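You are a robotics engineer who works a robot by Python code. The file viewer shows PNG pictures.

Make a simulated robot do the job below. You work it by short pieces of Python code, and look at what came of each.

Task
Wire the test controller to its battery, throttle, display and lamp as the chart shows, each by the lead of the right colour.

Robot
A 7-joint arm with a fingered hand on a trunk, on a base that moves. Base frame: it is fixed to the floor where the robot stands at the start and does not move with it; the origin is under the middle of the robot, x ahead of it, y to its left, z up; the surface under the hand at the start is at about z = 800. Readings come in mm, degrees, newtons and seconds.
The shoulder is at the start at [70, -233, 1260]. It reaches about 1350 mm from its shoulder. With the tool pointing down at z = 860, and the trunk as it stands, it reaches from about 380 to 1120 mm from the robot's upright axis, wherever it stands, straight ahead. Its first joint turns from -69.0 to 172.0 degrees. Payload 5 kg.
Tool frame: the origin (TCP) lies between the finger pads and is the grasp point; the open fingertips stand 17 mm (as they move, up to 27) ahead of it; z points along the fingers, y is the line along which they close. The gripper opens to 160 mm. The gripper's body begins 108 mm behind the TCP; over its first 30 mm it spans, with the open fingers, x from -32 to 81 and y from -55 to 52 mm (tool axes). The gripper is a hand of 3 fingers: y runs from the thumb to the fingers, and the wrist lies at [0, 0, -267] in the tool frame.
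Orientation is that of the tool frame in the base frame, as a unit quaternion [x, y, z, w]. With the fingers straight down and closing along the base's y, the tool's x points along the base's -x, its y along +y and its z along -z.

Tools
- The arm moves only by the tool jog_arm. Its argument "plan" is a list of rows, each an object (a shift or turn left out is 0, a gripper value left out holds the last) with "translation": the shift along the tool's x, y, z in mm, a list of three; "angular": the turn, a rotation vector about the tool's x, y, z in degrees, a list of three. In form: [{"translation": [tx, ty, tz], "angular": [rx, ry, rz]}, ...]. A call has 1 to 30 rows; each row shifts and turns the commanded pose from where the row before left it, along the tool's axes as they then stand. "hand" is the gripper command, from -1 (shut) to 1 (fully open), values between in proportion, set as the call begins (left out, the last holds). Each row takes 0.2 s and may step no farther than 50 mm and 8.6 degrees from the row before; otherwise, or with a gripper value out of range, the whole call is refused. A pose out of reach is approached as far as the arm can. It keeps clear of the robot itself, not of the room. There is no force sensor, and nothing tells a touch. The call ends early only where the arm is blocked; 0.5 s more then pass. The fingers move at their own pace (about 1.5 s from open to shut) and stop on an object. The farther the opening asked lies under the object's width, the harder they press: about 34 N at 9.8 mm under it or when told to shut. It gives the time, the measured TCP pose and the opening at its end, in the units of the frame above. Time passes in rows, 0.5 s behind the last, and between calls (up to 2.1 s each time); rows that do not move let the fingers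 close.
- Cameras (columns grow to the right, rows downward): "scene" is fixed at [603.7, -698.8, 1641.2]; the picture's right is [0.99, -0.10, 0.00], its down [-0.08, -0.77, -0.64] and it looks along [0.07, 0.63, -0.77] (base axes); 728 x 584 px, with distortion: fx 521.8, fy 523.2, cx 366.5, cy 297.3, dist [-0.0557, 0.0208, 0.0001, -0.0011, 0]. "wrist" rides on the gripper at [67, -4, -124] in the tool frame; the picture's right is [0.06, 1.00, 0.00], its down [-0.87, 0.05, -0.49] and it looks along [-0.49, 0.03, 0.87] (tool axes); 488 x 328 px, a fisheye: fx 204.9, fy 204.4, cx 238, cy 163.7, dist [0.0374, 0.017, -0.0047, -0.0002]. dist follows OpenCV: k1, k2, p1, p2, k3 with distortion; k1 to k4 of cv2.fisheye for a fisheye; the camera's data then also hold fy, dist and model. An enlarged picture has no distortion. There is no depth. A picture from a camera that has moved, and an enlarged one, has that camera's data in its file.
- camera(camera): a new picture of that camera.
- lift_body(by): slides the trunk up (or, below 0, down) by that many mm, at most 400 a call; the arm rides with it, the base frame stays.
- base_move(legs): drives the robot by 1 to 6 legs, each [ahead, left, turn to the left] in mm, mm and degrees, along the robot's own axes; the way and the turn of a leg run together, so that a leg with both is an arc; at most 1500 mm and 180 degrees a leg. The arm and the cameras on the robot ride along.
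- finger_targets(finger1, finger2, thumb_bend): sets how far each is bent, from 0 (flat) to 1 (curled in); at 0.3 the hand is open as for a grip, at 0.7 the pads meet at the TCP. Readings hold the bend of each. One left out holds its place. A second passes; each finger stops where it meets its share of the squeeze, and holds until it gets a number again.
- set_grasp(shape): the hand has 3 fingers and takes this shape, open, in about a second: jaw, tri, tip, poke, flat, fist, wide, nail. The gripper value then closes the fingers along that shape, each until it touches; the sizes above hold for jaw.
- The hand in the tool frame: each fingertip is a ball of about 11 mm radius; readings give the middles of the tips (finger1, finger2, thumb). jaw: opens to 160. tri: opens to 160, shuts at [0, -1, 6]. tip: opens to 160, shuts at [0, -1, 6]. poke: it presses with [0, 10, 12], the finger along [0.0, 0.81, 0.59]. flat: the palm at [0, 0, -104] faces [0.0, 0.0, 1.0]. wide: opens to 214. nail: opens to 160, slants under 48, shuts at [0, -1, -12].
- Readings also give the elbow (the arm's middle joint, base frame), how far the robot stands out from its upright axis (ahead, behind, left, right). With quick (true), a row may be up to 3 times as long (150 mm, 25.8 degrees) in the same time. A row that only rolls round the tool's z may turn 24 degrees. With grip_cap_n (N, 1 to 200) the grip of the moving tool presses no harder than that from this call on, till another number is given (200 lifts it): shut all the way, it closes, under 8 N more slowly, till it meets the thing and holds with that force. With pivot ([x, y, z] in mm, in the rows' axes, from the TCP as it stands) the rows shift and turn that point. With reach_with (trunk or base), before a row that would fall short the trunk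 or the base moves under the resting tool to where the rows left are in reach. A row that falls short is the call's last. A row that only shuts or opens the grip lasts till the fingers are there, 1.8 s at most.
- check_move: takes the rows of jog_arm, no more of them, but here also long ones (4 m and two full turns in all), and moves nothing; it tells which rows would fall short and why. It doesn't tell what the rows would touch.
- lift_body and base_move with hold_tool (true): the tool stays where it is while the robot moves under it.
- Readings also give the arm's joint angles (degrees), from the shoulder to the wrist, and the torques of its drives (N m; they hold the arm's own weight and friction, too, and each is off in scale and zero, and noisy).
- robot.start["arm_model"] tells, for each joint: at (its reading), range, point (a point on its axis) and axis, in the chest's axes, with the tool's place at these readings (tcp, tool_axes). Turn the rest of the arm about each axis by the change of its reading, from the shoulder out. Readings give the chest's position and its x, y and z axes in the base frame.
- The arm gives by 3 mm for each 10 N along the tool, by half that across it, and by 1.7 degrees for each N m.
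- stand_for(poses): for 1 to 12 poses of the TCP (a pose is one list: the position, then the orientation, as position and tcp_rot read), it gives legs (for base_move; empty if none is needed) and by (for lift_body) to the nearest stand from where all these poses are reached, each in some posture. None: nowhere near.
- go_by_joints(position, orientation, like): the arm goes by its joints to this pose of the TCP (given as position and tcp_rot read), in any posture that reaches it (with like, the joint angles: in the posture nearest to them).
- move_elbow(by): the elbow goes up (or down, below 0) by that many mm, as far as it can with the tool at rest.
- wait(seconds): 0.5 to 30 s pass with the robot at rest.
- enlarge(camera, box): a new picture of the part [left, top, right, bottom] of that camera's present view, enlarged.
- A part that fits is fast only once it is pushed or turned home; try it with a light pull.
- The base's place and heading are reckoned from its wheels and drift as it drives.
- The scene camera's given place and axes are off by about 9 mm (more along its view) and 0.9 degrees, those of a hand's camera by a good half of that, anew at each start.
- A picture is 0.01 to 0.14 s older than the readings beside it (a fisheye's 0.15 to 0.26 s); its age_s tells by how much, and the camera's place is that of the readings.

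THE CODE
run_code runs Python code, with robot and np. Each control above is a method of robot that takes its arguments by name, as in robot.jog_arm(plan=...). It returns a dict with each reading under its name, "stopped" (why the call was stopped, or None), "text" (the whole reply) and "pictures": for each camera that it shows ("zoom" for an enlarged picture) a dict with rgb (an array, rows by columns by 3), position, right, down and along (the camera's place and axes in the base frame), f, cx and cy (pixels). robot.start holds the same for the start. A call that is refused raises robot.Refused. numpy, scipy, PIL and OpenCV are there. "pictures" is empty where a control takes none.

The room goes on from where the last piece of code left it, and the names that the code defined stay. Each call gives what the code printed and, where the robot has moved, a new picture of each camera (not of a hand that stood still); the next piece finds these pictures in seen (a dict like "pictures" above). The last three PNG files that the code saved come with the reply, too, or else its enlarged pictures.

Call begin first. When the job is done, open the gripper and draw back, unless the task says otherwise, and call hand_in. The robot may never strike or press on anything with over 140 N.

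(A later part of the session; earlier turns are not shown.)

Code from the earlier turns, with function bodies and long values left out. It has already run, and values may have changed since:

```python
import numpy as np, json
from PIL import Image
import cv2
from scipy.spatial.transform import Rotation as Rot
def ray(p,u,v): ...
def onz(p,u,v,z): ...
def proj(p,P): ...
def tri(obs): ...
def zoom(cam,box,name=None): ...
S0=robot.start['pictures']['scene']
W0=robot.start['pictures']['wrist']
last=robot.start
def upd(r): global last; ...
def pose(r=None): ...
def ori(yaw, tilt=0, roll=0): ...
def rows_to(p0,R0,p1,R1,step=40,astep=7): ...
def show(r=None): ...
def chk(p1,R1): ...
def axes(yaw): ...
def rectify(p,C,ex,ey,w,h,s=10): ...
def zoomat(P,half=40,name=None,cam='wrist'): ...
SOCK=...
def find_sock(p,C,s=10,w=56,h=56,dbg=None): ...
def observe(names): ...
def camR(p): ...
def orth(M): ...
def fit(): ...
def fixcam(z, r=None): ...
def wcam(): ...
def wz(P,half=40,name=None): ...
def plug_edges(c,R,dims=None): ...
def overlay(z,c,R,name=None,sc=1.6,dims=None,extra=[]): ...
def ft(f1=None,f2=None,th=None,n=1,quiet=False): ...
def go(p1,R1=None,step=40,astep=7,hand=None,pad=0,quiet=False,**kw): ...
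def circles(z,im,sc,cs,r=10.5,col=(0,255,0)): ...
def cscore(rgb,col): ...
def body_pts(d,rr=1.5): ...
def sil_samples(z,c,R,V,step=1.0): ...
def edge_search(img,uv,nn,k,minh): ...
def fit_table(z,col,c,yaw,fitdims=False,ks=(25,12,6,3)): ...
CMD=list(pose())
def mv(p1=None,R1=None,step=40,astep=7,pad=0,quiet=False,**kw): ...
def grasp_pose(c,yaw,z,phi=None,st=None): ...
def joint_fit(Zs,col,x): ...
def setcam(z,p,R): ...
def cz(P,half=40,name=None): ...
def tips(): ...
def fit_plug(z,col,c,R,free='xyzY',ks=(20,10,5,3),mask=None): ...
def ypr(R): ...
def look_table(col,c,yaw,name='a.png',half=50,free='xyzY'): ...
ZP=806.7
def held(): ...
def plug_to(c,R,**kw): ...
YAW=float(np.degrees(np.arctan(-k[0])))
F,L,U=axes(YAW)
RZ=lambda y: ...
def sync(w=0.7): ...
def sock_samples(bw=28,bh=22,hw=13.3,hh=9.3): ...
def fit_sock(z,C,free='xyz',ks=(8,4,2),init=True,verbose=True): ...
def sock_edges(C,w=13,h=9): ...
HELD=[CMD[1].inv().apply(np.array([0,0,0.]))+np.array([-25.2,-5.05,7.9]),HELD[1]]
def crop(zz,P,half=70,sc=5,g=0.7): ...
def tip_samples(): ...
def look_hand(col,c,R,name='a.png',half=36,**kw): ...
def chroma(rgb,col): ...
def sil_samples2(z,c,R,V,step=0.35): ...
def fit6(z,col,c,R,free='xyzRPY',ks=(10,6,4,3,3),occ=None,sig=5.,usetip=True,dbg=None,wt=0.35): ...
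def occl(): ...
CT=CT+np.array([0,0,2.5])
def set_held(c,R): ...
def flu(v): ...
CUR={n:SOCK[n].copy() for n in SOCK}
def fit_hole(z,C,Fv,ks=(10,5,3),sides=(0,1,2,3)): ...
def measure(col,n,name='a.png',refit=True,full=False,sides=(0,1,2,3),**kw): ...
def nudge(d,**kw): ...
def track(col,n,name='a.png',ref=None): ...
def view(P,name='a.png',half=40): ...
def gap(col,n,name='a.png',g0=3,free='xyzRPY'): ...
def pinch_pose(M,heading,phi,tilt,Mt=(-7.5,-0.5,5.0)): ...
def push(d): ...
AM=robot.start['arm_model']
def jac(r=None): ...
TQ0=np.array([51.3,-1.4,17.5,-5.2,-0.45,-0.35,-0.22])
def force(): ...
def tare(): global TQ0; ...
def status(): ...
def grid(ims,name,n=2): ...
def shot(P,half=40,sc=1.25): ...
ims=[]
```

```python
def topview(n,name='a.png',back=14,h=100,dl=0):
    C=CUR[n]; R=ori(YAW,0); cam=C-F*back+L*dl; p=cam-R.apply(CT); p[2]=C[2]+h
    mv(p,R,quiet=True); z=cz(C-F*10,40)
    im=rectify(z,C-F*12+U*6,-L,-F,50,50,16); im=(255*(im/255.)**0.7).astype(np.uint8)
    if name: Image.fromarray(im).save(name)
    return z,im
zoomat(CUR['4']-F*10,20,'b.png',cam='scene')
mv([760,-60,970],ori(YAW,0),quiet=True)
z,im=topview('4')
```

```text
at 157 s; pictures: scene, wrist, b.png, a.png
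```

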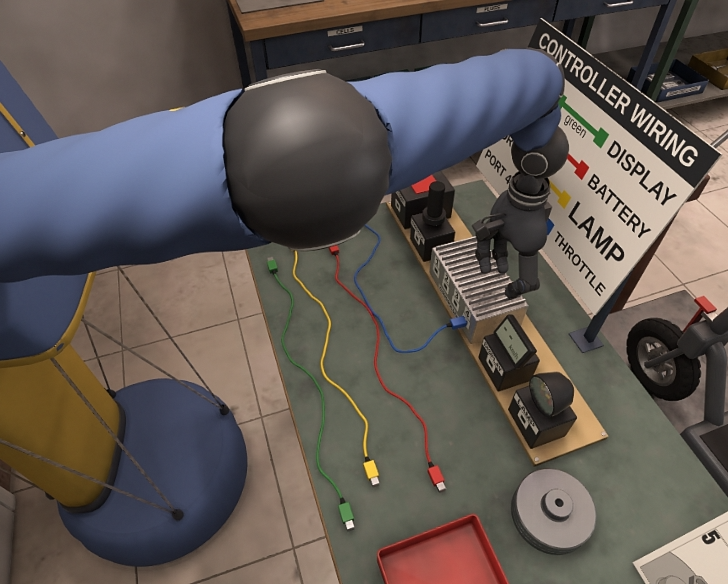

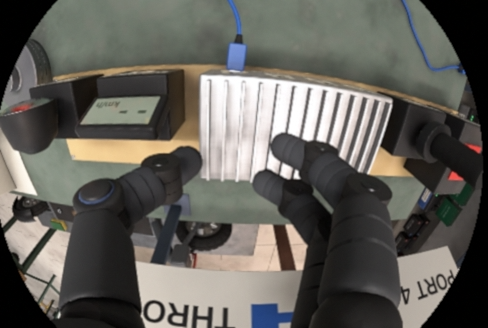

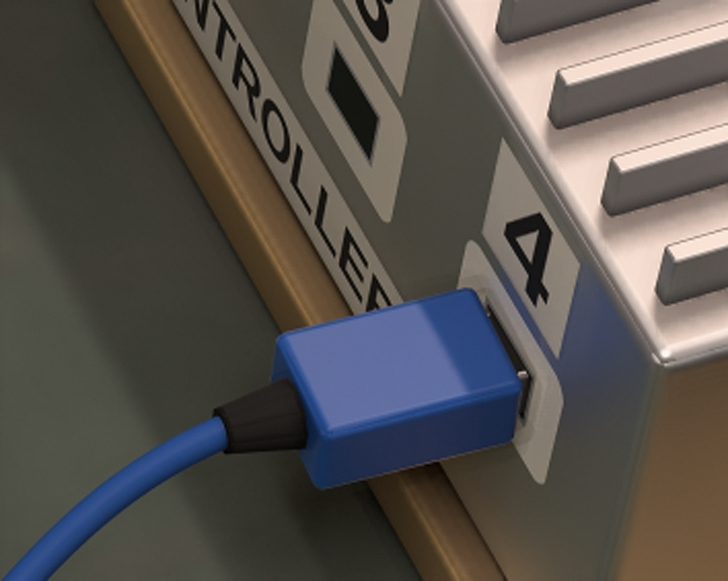

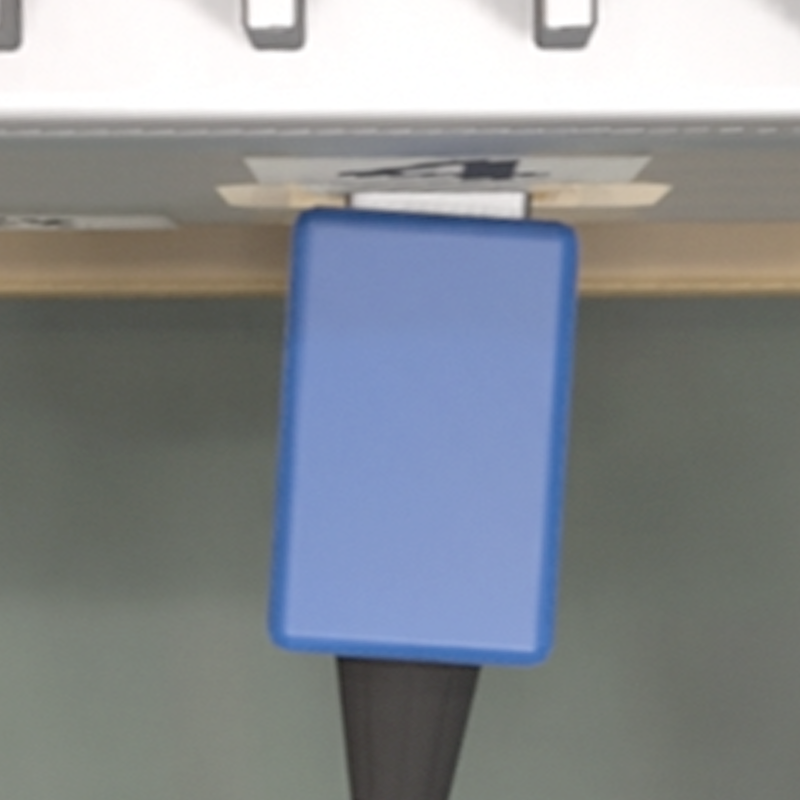

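```python
mv(CUR['4']-F*40+U*100,quiet=True)
MT=(-7.5,-0.5,5.3)
def regrip(col,n,g0,phi=26,tilt=15,s=8,name='a.png',th=0.675):
    C=CUR[n]
    p,R=pinch_pose(C-F*(g0+28-s)+U*20,YAW,phi,tilt,Mt=MT); mv(p,R,step=10,astep=4,quiet=True)
    cc,RR,z=gap(col,n,name,g0=g0)
    p,R=pinch_pose(cc+RR.apply([s-28,0,0])+U*1.0,YAW,phi,tilt,Mt=MT); mv(p,R,step=6,quiet=True); tare()
    ft(None,0.66,0.655,quiet=True)
    ft(None,0.78,th,quiet=True); upd(robot.wait(seconds=0.7)); status()
    return cc
cc=regrip('b','4',1.5)
ims=[shot(CUR['4']-F*8)]
for d in [[4,0,0],[4,0,0],[3,0,0]]:
    push(d); ims.append(shot(CUR['4']-F*8))
grid(ims,'b.png')
```

```text
plug [ 1.3   1.47 -2.1 ] [-3.18 -0.95 -0.17] [246, 0.14]
   err FLU [-1.97 -0.16 -0.16] force FLU [0.2 1.9 0.5] tips [[-15.3, 11.7, 2.6], [-0.6, -17.9, 6.1]]
   err FLU [-2.4  -0.28 -0.76] force FLU [8.  2.9 0.2] tips [[-15.6, 13.2, 2.7], [-0.6, -17.9, 6.1]]
   err FLU [-4.57  2.68 -2.96] force FLU [ 9.6 -2.7  2. ] tips [[-15.1, 10.5, 1.4], [-0.3, -21.6, 5.6]]
   err FLU [-5.81  1.86 -0.26] force FLU [14.4 -2.2  1.1] tips [[-14.6, 11.5, 2.1], [-0.3, -21.2, 6.2]]
at 167 s; pictures: scene, wrist, a.png, b.png
```

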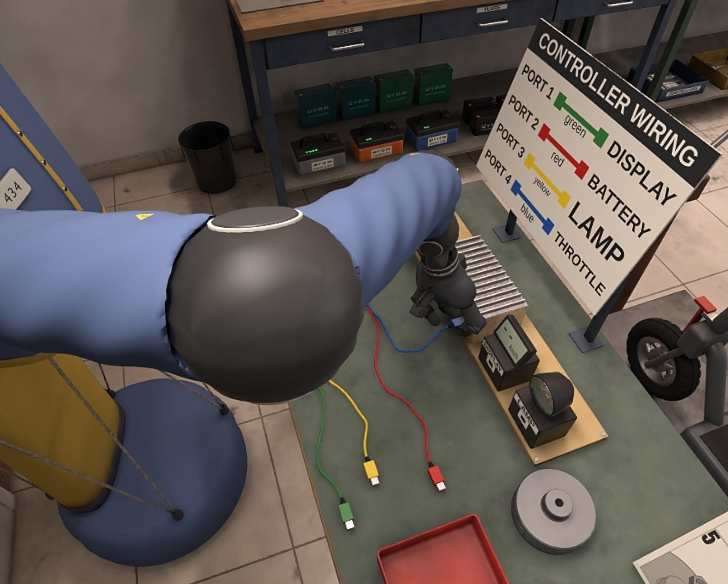

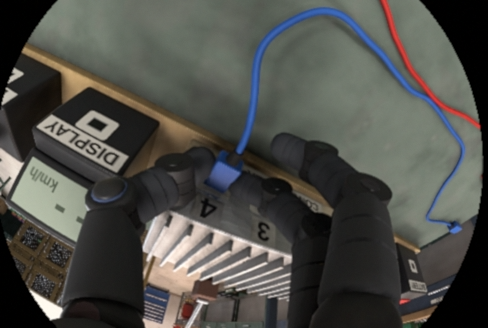

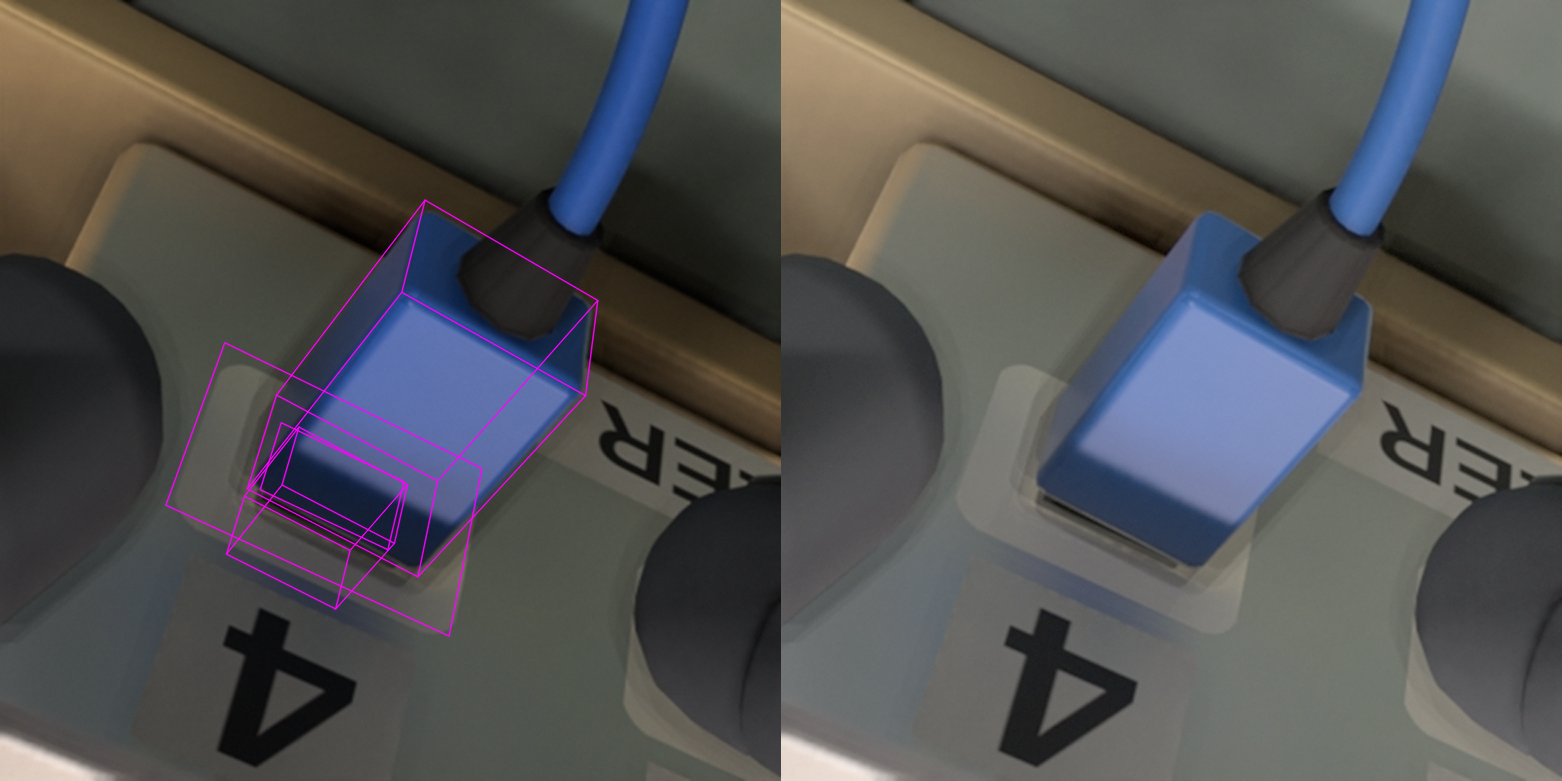

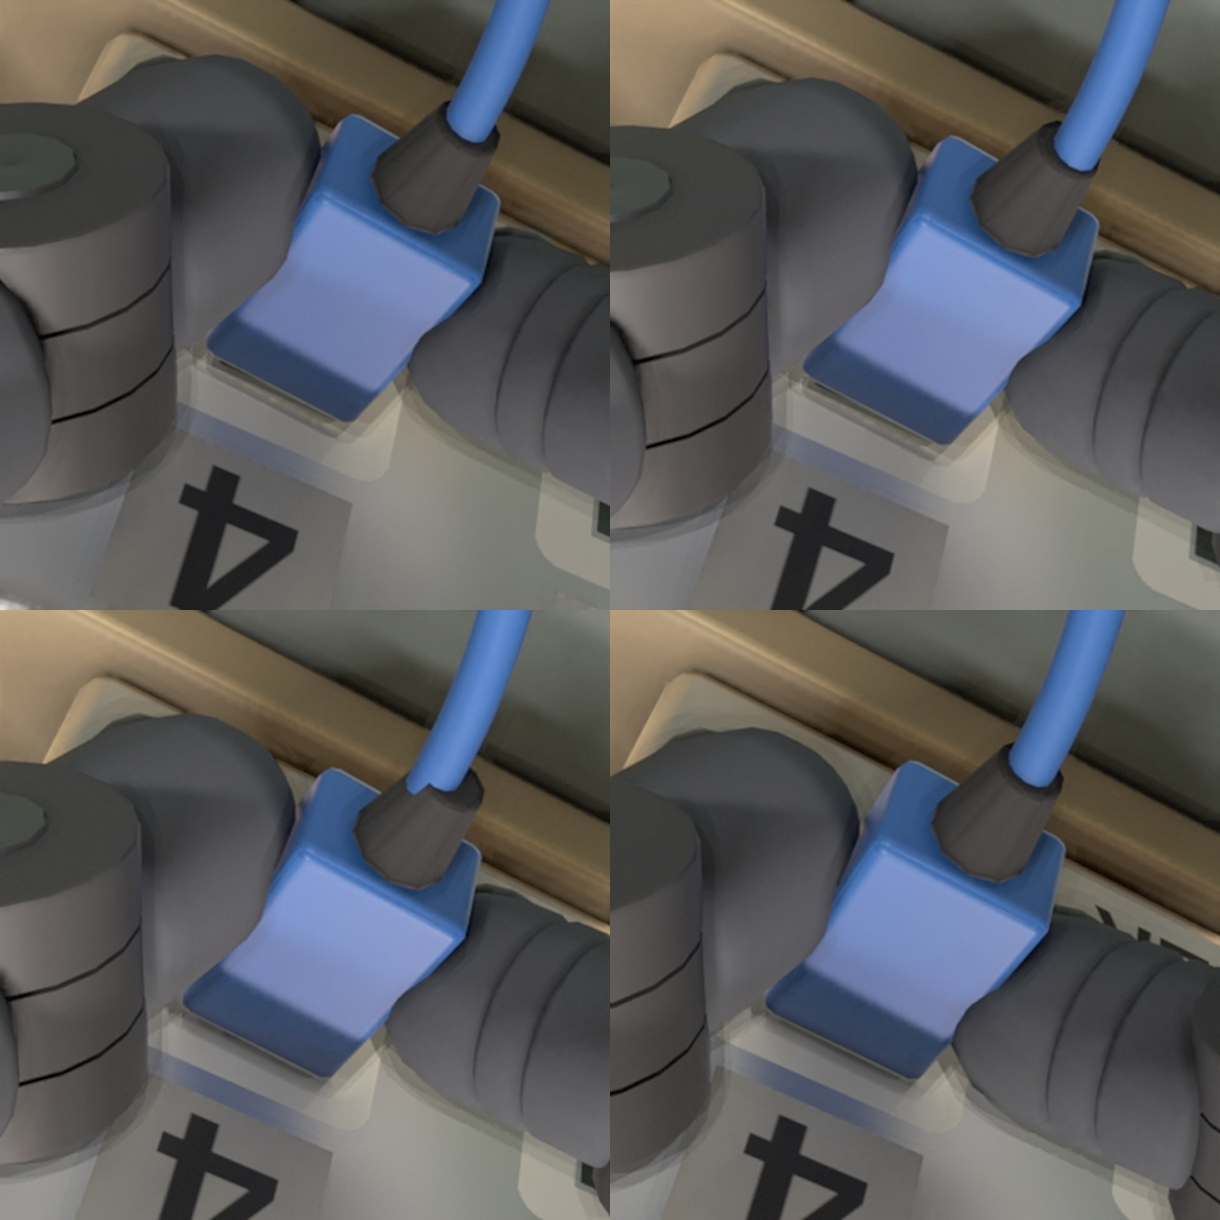

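```python
push([-5,0,0]); 
ft(None,0.61,0.61,n=2)
mv(CMD[0]-F*10+U*35,step=8,quiet=True)
mv(CUR['4']-F*35+U*100,ori(YAW,0),quiet=True)
z,im=topview('4')
zoomat(CUR['4']-F*10,20,'b.png',cam='scene')
```

```text
err FLU [-1.68  1.24 -1.36] force FLU [ 2.2  1.1 -0.2] tips [[-15.5, 10.8, 3.1], [-0.5, -20.1, 5.6]]
(None, 0.61, 0.61) [0.56, 0.61, 0.59] [[14.6, 38.3, 6.0], [-14.9, 29.1, 6.9], [-0.1, -36.3, 5.1]] 61.6
at 174 s; pictures: scene, wrist, a.png, b.png
```

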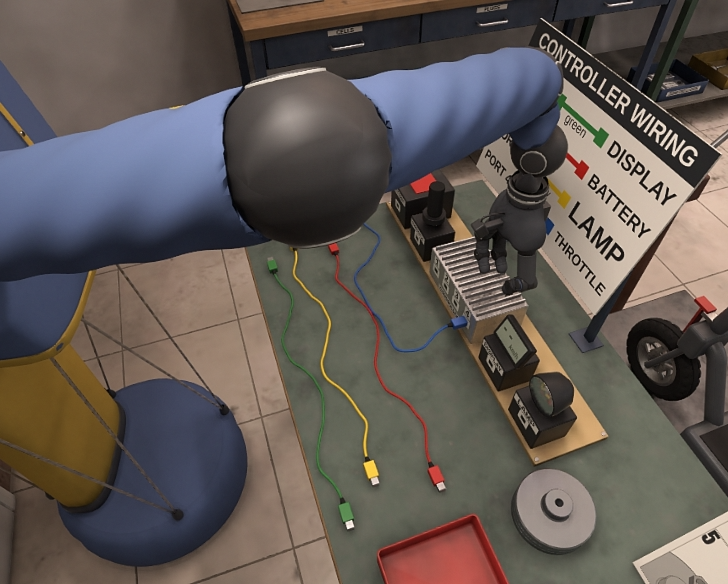

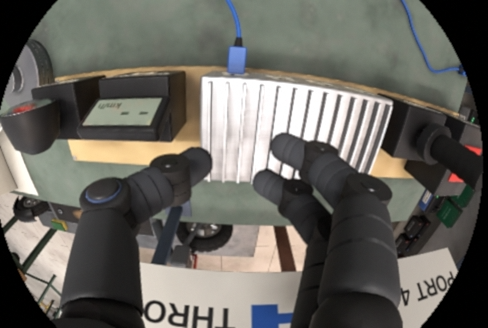

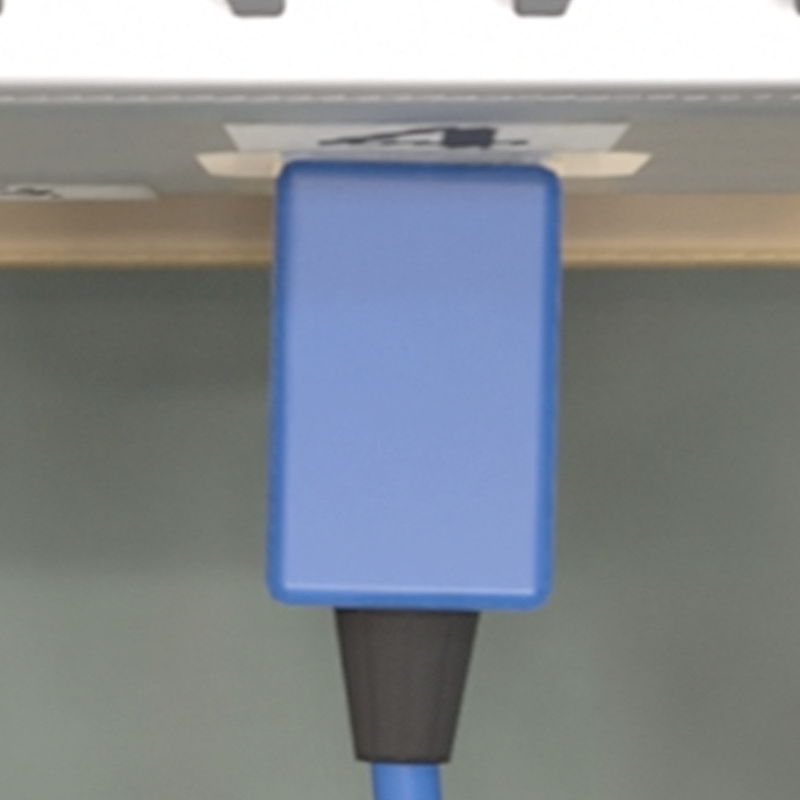

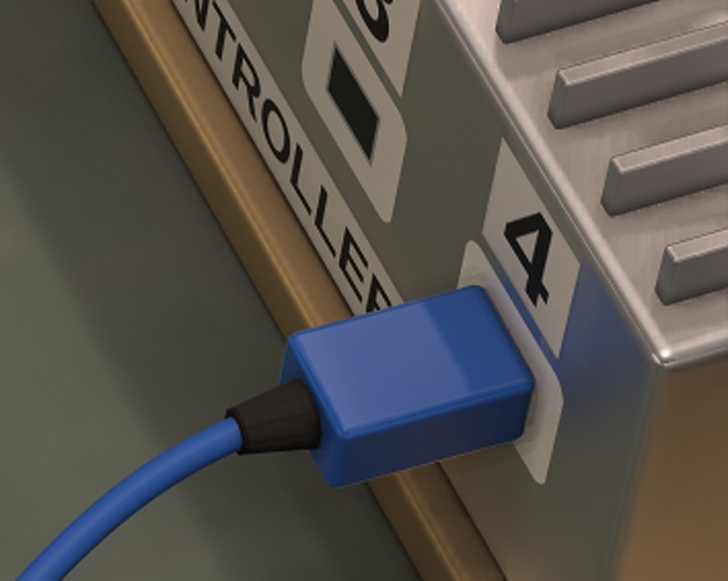

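```python
sync()
mv([700,100,970],ori(70,0),quiet=True)
mv([660,200,900],ori(130,0))
ft(0.0,0.6,0.6,n=3)
zoom('scene',[330,180,410,260],'a.png')
```

```text
cmd [660. 200. 900.] err [ 0.1 -0.3 -1.5] [-0.3  -0.37  0.46] q [115.4, -3.6, -121.1, 100.3, -54.1, 19.0, -27.3]
(0.0, 0.6, 0.6) [0.0, 0.6, 0.6] [[15.0, 126.0, -16.0], [-14.6, 31.7, 6.8], [-0.1, -30.9, 5.1]] 144.5
at 182 s; pictures: scene, wrist, a.png
```

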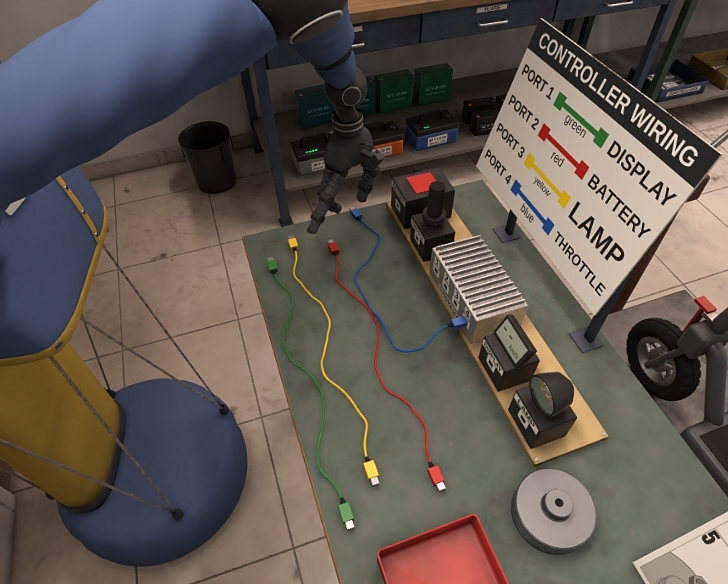

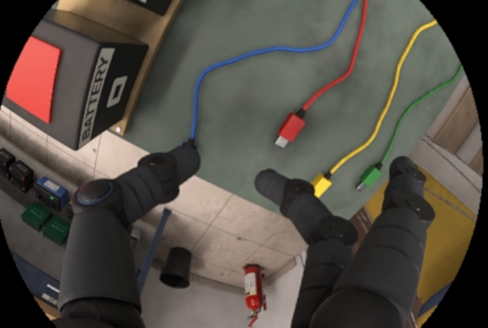

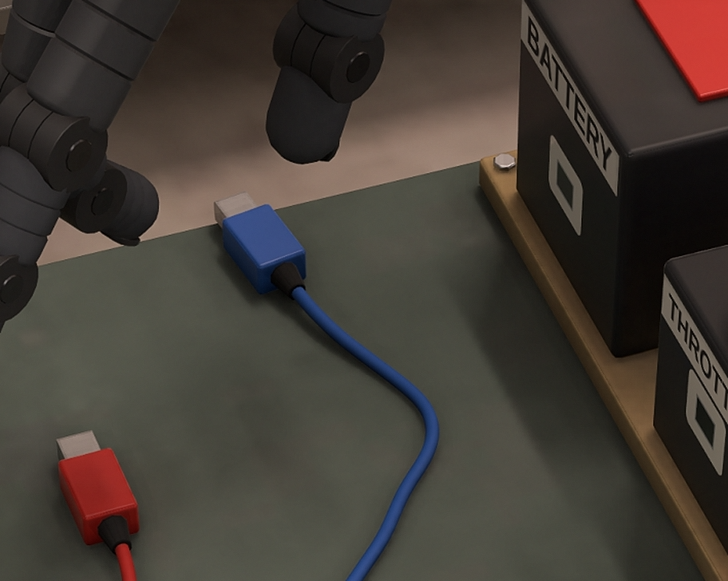

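```python
def hand_spheres(ft_=None):
    t=np.array(ft_ if ft_ is not None else last['fingertips']); S=[]
    T=t[2]; j1=T+[0,-14,-19]; j2=np.array([0,-62+(T[1]+22)*0.6,-52]); j3=np.array([0,-30,-110.])
    S+=[(T,12),(j1,15),((j1+j2)/2,15),(j2+[6,0,0],17),(j2-[6,0,0],17),((j2+j3)/2,18)]
    for G in t[:2]:
        if G[1]>100: S+=[(G,12),(G+[0,-18,-22],14),(G+[0,-42,-48],15)]
        else: S+=[(G,12),(G+[0,22,-15],14),(G+[0,30,-30],14),(np.array([G[0],56+(G[1]-19)*0.6,-46]),15)]
    S+=[(np.array([0,0,-135.]),50),(np.array([70,0,-122.]),20)]
    return S
BOX=[((799.5,-331,800),(900,-137,891)),((805,-328,800),(900,-140,904)),((799.5,-96,800),(865,-29,881)),((811,-82,800),(850,-43,965)),((799.5,3,800),(900,105,893)),((799.5,-441,800),(860,-369,881)),((806,-441,800),(860,-369,938)),((799.5,-555,800),(865,-488,881)),((800,-550,885),(860,-492,942)),((790,-585,800),(935,115,812))]
def clearance(p,R,ft_=None):
    best=(1e9,)
    for i,(c,r) in enumerate(hand_spheres(ft_)):
        q=flu(p+R.apply(c))
        for j,(lo,hi) in enumerate(BOX):
            d=np.linalg.norm(np.maximum(0,np.maximum(np.array(lo)-q,q-np.array(hi))))-r
            if d<best[0]: best=(round(float(d),1),i,j)
    return best
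print(onz(S0,357,213,807),onz(S0,333,247,807))
def find_plug(col,c,yaw,name='a.png',half=60,rng=22,free='xyzY',occ=True):
    # coarse: colour blob in a top view, then outline fit
    z=cz(c,half); s=6; n=110
    im=rectify(z,np.array([c[0],c[1],ZP+4]),np.array([1.,0,0]),np.array([0,-1.,0]),n,n,s)
    m=(cscore(im,col)>{'b':0.2,'r':0.35,'y':0.35,'g':0.22}[col]).astype(np.uint8)
    m=cv2.morphologyEx(m,cv2.MORPH_OPEN,cv2.getStructuringElement(cv2.MORPH_ELLIPSE,(9*s,9*s)))
    k,lab,st,cen=cv2.connectedComponentsWithStats(m); i=1+np.argmax(st[1:,4])
    (u,v),(w,h),a=cv2.minAreaRect(np.argwhere(lab==i)[:,::-1].astype(np.float32))
    ang=-a if w>h else -a+90
    ang=yaw+((ang-yaw+90)%180-90)
    mid=np.array([c[0]+(u-n*s/2)/s,c[1]-(v-n*s/2)/s,ZP]); c0=mid+axes(ang)[0]*14
    print('coarse',c0,round(ang,1),round(max(w,h)/s,1),round(min(w,h)/s,1))
    return refine_plug(col,c0,ang,name,free,ks=(25,15,8,4,3))
def refine_plug(col,c0,ang,name='a.png',free='xyzY',ks=(15,8,4,3)):
    z=cz(c0-axes(ang)[0]*12,42)
    cc,RR,q=fit6(z,col,c0,RZ(ang),free='xyY',ks=ks,usetip=False,occ=occl())
    c2,R2,q2=fit6(z,col,cc,RR,free=free,ks=(5,4,3),usetip=False,occ=occl())
    print('plug',cc,round(ypr(RR)[0],1),q,'| free',c2,ypr(R2),q2)
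    if name:
        im=overlay(z,c2,R2,sc=1.6); circles(z,im,1.6,tips()); Image.fromarray(im).save(name)
    return c2,R2
mv([672,238,880],ori(135,0)); print(clearance(*CMD))
c,Rp=find_plug('b',np.array([672,240,ZP]),120,free='xyzRPY')
```

```text
[680.81 249.55 807.  ] [616.28 141.   807.  ]
cmd [672. 238. 880.] err [-1.1 -0.3  0.3] [-0.11  0.04 -0.03] q [114.0, -7.9, -122.3, 94.7, -52.9, 20.7, -32.3]
(32.7, 3, 4)
coarse [668.34 277.1  806.7 ] 111.5 30.1 19.1
plug [668.4  277.04 806.7 ] 111.4 [250, 0.4] | free [668.57 276.67 807.42] [111.64   0.39  -0.38] [250, 0.11]
at 183 s; pictures: scene, wrist, a.png
```

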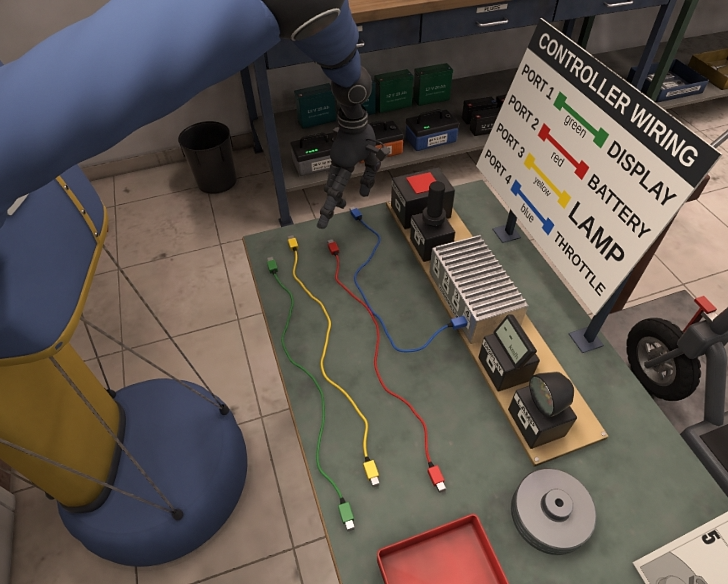

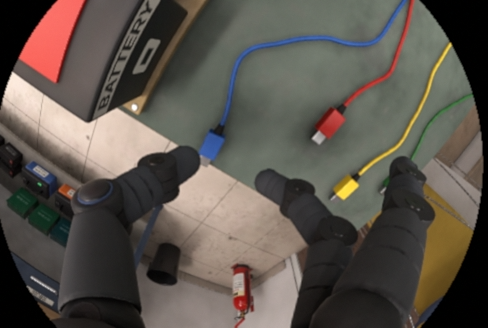

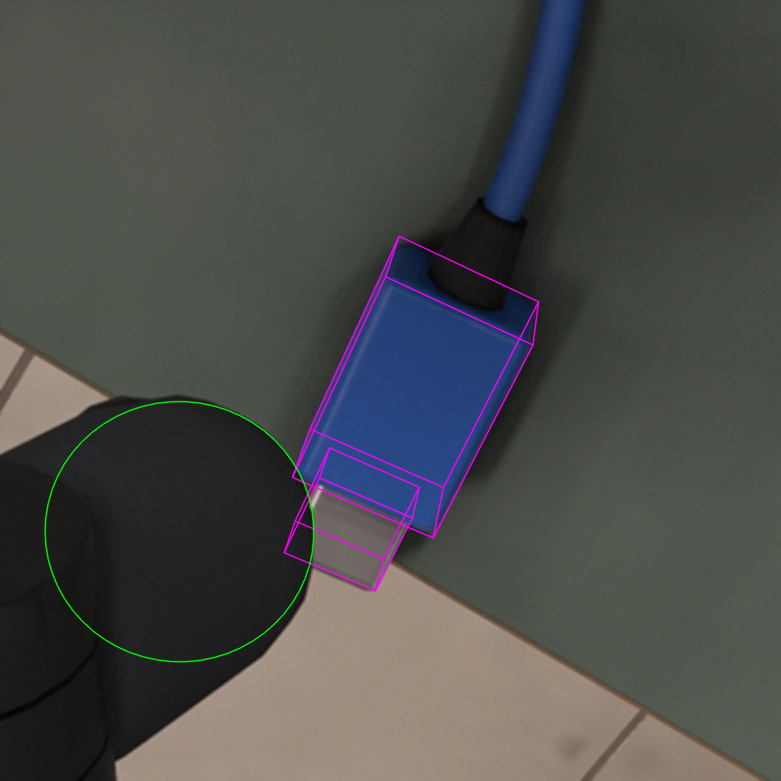

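```python
CUR['3']=np.array([837.24,-68.25,852.6])
for n in '12DLBT': CUR[n]=SOCK[n]+np.array([0.3,0,-1.2])
MT=(-7.5,0.3,5.3)
tipsG=[[15,126,-16],[-15,15.5,5.5],[0,-15,4.5]]
for n in '123DLBT':
    print(n,[(t,[clearance(*pinch_pose(CUR[n]-F*(g+20.5)+U*5,YAW,26,t,MT),tipsG)[0] for g in (0,5,10)]) for t in (0,4,7,11,15)])
cr,Rr=find_plug('r',onz(setcam(W0,*CMD),328,123,ZP),103,'b.png',half=45)
for t in (5,7,11):
    p,R=pinch_pose(c+Rp.apply([-20.5,0,0])+[0,0,6],ypr(Rp)[0],26,t,MT); f1=p+R.apply([15,126,-16]); print(t,f1,Rr.inv().apply(f1-cr),clearance(p,R))
```

```text
1 [(0, [-5.7, -3.9, -0.7]), (4, [-3.0, -0.3, 3.3]), (7, [-0.7, 2.6, 6.4]), (11, [2.2, 6.4, 10.5]), (15, [4.7, 9.6, 14.4])]
2 [(0, [-5.8, -4.1, -0.9]), (4, [-3.2, -0.4, 3.2]), (7, [-0.8, 2.4, 6.2]), (11, [2.0, 6.2, 10.3]), (15, [4.6, 9.4, 14.2])]
3 [(0, [-5.9, -4.1, -0.9]), (4, [-3.2, -0.5, 3.2]), (7, [-0.8, 2.4, 6.3]), (11, [2.0, 6.2, 10.3]), (15, [4.7, 9.5, 14.3])]
D [(0, [-0.8, 1.8, 4.3]), (4, [0.7, 3.8, 7.0]), (7, [1.7, 5.7, 9.2]), (11, [3.2, 8.2, 12.6]), (15, [4.6, 9.6, 14.6])]
L [(0, [-1.3, 1.6, 5.3]), (4, [0.6, 5.6, 9.5]), (7, [1.7, 6.7, 10.9]), (11, [3.1, 8.1, 13.1]), (15, [4.5, 9.5, 14.5])]
B [(0, [-7.3, -2.5, 2.5]), (4, [-4.5, 0.4, 5.3]), (7, [-2.4, 2.5, 7.4]), (11, [0.4, 5.3, 10.2]), (15, [3.2, 8.1, 13.0])]
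T [(0, [0.0, 5.0, 9.6]), (4, [1.4, 6.4, 11.4]), (7, [2.5, 7.5, 12.5]), (11, [3.9, 8.9, 13.9]), (15, [5.3, 10.3, 15.3])]
coarse [609.87 167.16 806.7 ] 104.3 29.0 24.5
plug [607.95 166.76 806.7 ] 104.2 [300, 0.17] | free [607.87 166.74 806.55] [104.15   0.     0.  ] [300, 0.13]
5 [608.65 148.11 828.21] [-18.26   3.81  21.66] (5.7, 3, 4)
7 [608.82 147.68 825.52] [-18.72   3.74  18.96] (4.3, 3, 4)
11 [609.06 147.07 820.09] [-19.36   3.66  13.54] (1.9, 3, 4)
at 183 s; pictures: b.png
```

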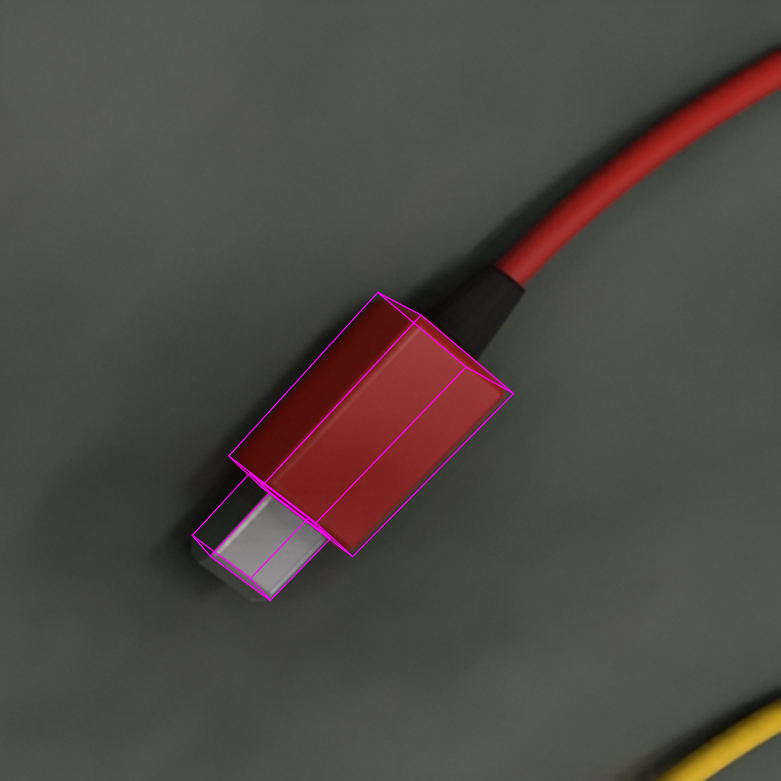

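```python
PK={}
def hover(col,c,Rp,tilt,phi=26,s=7.5,name='a.png'):
    yaw=ypr(Rp)[0]
    for h in (850,824):
        M=c+RZ(yaw).apply([s-28,0,0]); M[2]=h
        p,R=pinch_pose(M,yaw,phi,tilt,MT); assert clearance(p,R)[0]>2
        mv(p,R,step=12,astep=5,quiet=True)
        c,Rp=refine_plug(col,np.array([c[0],c[1],ZP]),yaw,name); yaw=ypr(Rp)[0]
    PK.update(col=col,c=c,yaw=yaw,tilt=tilt,phi=phi,s=s)
def descend(name='b.png'):
    c,yaw=PK['c'],PK['yaw']; M=c+RZ(yaw).apply([PK['s']-28,0,0]); z0=c[2]
    M[2]=z0+11; p,R=pinch_pose(M,yaw,PK['phi'],PK['tilt'],MT); mv(p,R,step=4,quiet=True); tare()
    f0=np.array(last['fingertips'])
    for dz in (8.5,7.3,6.1,5,4):
        M[2]=z0+dz; p,R=pinch_pose(M,yaw,PK['phi'],PK['tilt'],MT); mv(p,R,quiet=True); fo=force()
        print(dz,CMD[0][2].round(1),last['position'][2],fo.round(1),last['fingertips'][1:])
        if fo[2]<-3 and dz<7.5: break
    return refine_plug(PK['col'],np.array([c[0],c[1],ZP]),yaw,name)
ft(None,0.625,0.625)
hover('b',c,Rp,4)
c,Rp=descend()
```

```text
(None, 0.625, 0.625) [0.0, 0.62, 0.62] [[15.0, 126.0, -16.0], [-14.2, 27.4, 7.0], [-0.1, -28.9, 4.4]] 141.7
plug [666.31 278.45 806.7 ] 111.0 [249, 0.81] | free [667.08 277.36 808.77] [111.59   0.     0.  ] [249, 0.11]
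plug [666.94 277.78 806.7 ] 110.6 [250, 1.13] | free [668.09 276.08 809.38] [111.55   0.     0.  ] [250, 0.1]
8.5 822.7 821.4 [ 0.7  0.  -0.6] [[-14.2, 27.4, 7.0], [-0.1, -28.9, 4.4]]
7.3 821.5 819.6 [0.8 0.5 0.7] [[-14.2, 27.4, 7.0], [-0.1, -28.9, 4.4]]
6.1 820.3 818.1 [ 0.8  0.3 -0.7] [[-14.2, 27.4, 7.0], [-0.1, -28.9, 4.4]]
5 819.2 818.5 [ 1.1 -0.6 -2. ] [[-15.5, 26.0, 5.3], [-0.1, -28.9, 4.4]]
4 818.2 817.5 [ 1.1 -0.5 -3.2] [[-15.5, 26.0, 5.3], [0.0, -25.9, 3.4]]
plug [666.76 278.65 806.7 ] 110.9 [251, 0.7] | free [667.54 277.51 808.32] [111.46   0.     0.  ] [251, 0.1]
at 191 s; pictures: scene, wrist, a.png, b.png
```

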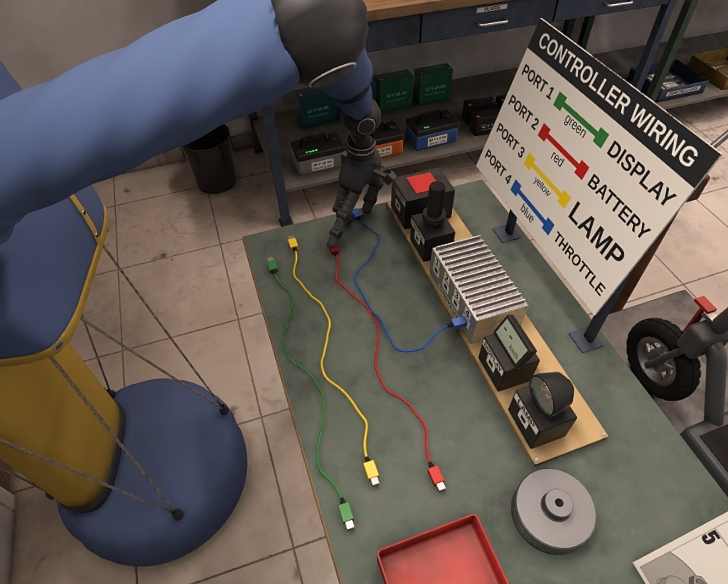

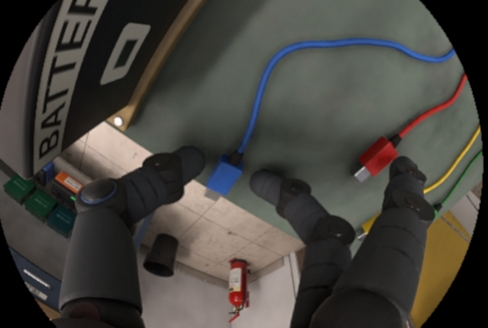

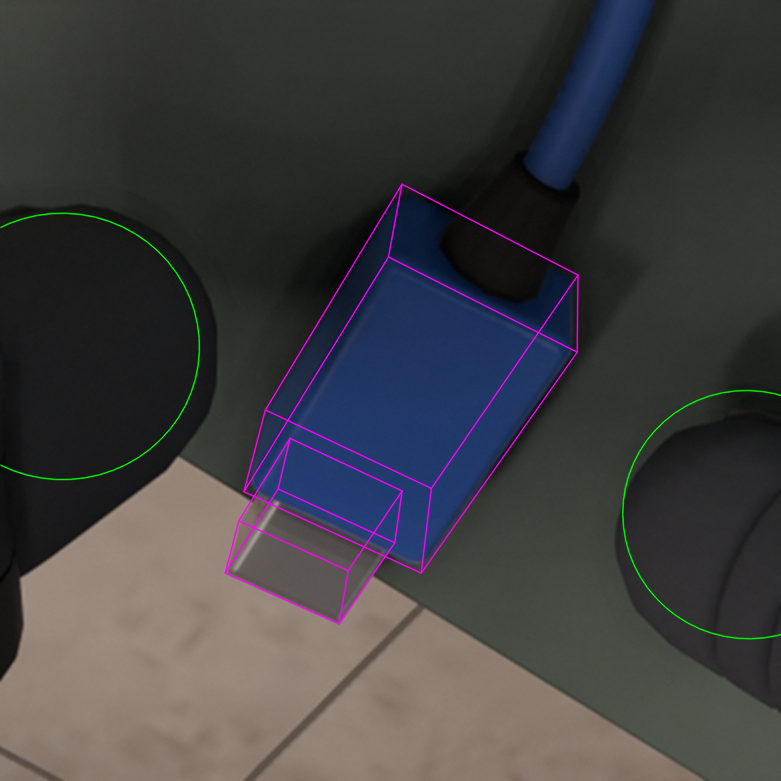

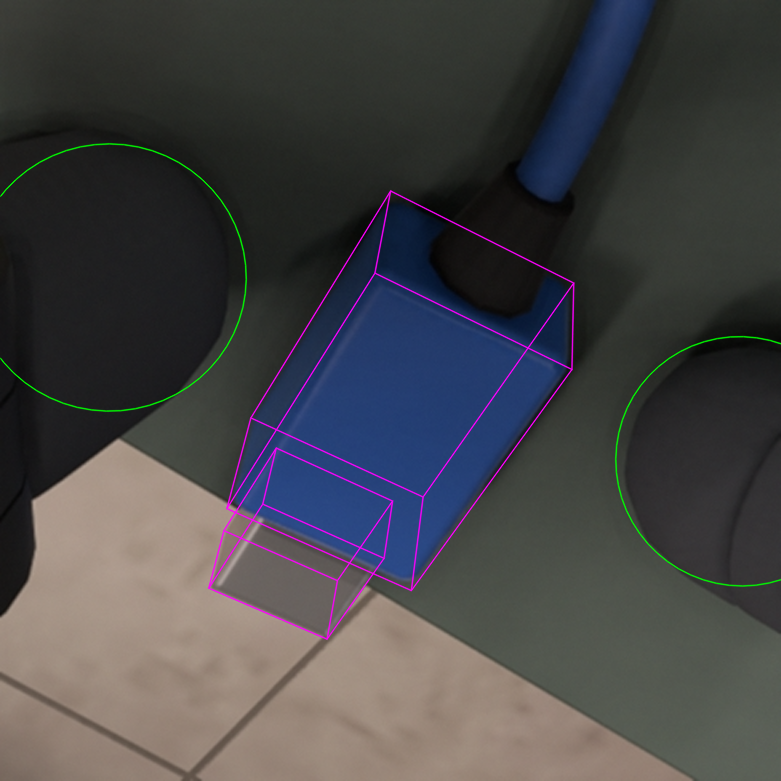

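```python
def pinch_lift(c,Rp,name='a.png',th=0.70):
    d=c-PK['c']; d[2]=0
    if np.linalg.norm(d)>0.8: mv(CMD[0]+d,quiet=True)
    ft(None,0.78,th,quiet=True); upd(robot.wait(seconds=1)); print(last['bend'],last['fingertips'])
    set_held(c,Rp)
    mv(CMD[0]+[0,0,15],step=4,quiet=True); print(last['bend'],last['fingertips'])
    return refit(PK['col'],name,ks=(25,15,8,4,3))
def refit(col,name='a.png',ks=(10,6,4,3),**kw):
    c_,R_,z=look_hand(col,*held(),name=None,half=40,usetip=False,free='xyY',ks=ks)
    c_,R_,z=look_hand(col,c_,R_,name=name,half=40,ks=(6,4,3),sig=3,wt=0.2); set_held(c_,R_)
    return c_,R_
c_,R_=pinch_lift(c,Rp)
```

```text
[0.0, 0.65, 0.7] [[15.0, 126.0, -16.0], [-14.9, 20.0, 6.1], [-0.6, -11.8, 7.4]]
[0.0, 0.65, 0.7] [[15.0, 126.0, -16.0], [-15.1, 20.3, 6.8], [0.0, -10.4, 7.5]]
plug [665.59 272.99 823.32] [107.32   0.     0.  ] [130, 0.38] in tool [-23.96  -3.86  11.53]
plug [664.46 273.97 821.66] [108.1   -0.07   0.99] [144, 0.15, -0.51, -0.5, -0.27] in tool [-25.34  -3.77  13.28]
at 195 s; pictures: scene, wrist, a.png
```

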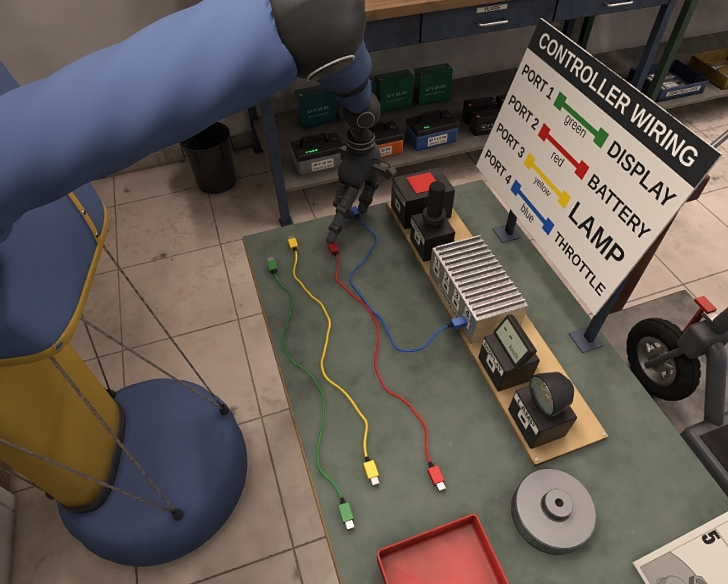

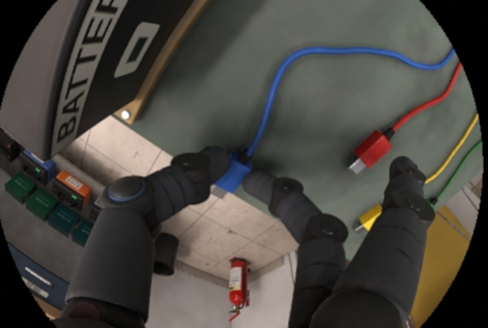

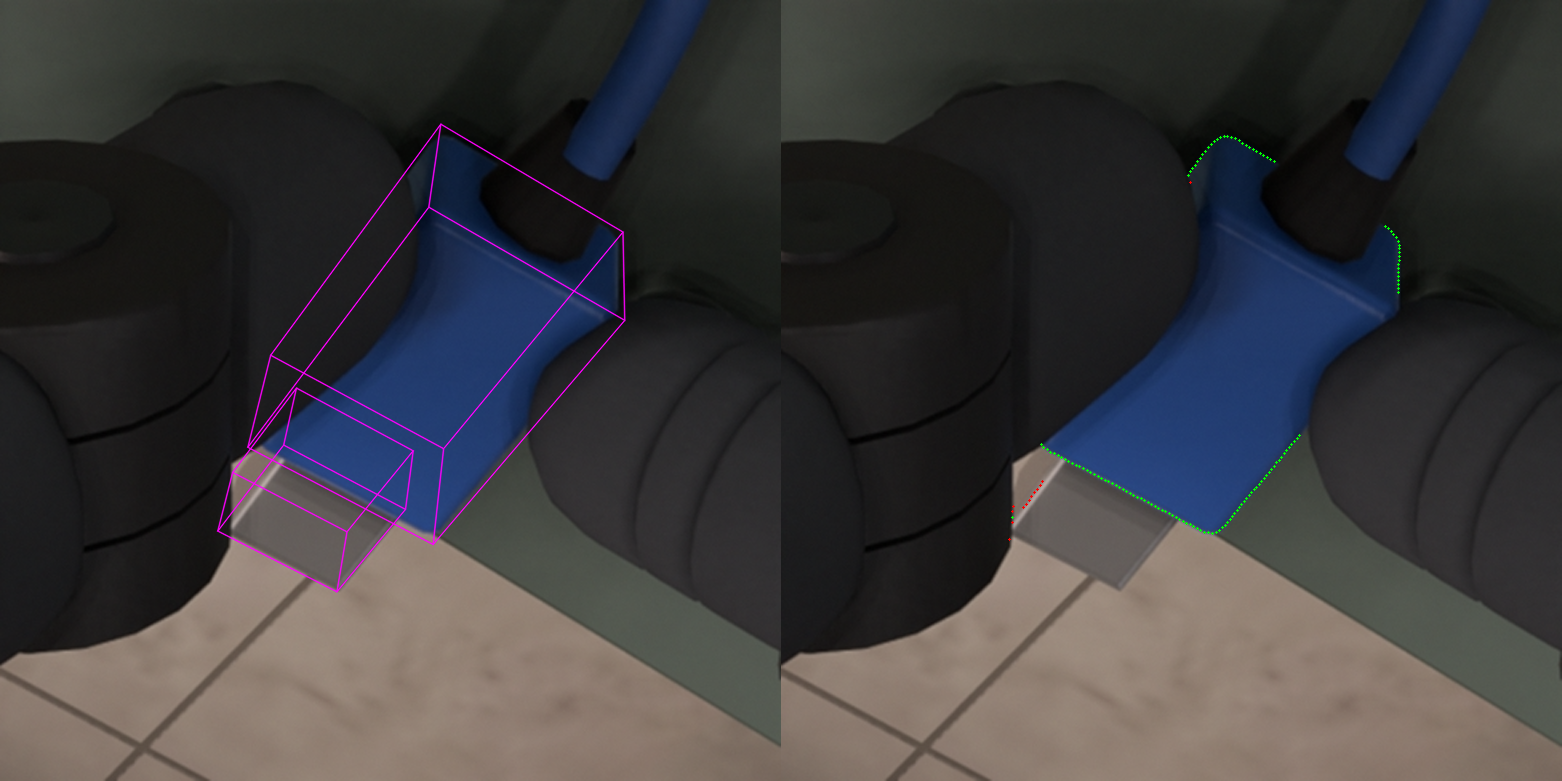

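```python
def carry(way,step=15):
    for c,y in way:
        R=RZ(y)*HELD[1].inv(); p=np.array(c,float)-R.apply(HELD[0])
        p0,R0=CMD; rv=(R0.inv()*R).as_rotvec()
        cl=min(clearance(p0+(p-p0)*t,R0*Rot.from_rotvec(rv*t)) for t in np.linspace(0,1,8))
        assert cl[0]>2,cl
        mv(p,R,step=step,astep=5,quiet=True)
    print('at',held()[0],last['joint angles'],'err',pose()[0]-CMD[0],last['fingertips'][1:])
carry([([660,255,870],108),([680,170,890],60),(CUR['T']-F*70+U*15,YAW)])
sync(0.6)
carry([(CUR['T']-F*48,YAW)])
refit('b','a.png')
C=measure('b','T','b.png',refit=False,full=True)
```

```text
at [723.96 105.36 868.4 ] [107.9, 9.6, -116.0, 104.5, -63.7, 7.1, 50.7] err [-0.21 -0.11 -3.03] [[-14.8, 21.2, 6.5], [0.0, -10.4, 7.5]]
at [745.38 110.38 853.4 ] [106.7, 8.4, -116.7, 100.7, -63.8, 7.6, 48.6] err [ 0.47 -0.34 -1.03] [[-14.8, 21.2, 6.5], [0.0, -10.4, 7.5]]
plug [745.37 110.41 853.4 ] [12.97  0.    0.  ] [135, 0.27] in tool [-25.35  -3.74  13.28]
plug [745.42 110.66 853.19] [13.65  0.23  1.59] [180, 0.21, -0.15, 0.21, -0.49] in tool [-25.55  -3.57  13.49]
sock [790.97 122.42 855.08] [(29, -0.02), (29, -0.05), (41, -0.01), (41, 0.01), (15, 0.62), (15, 1.22), (23, 1.6), (23, 0.06)]
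front-socket FLU [-47.03  -1.04  -1.89] nose [-34.04  -0.94  -1.94] ypr [0.45 0.23 1.59]
at 203 s; pictures: scene, wrist, a.png, b.png
```

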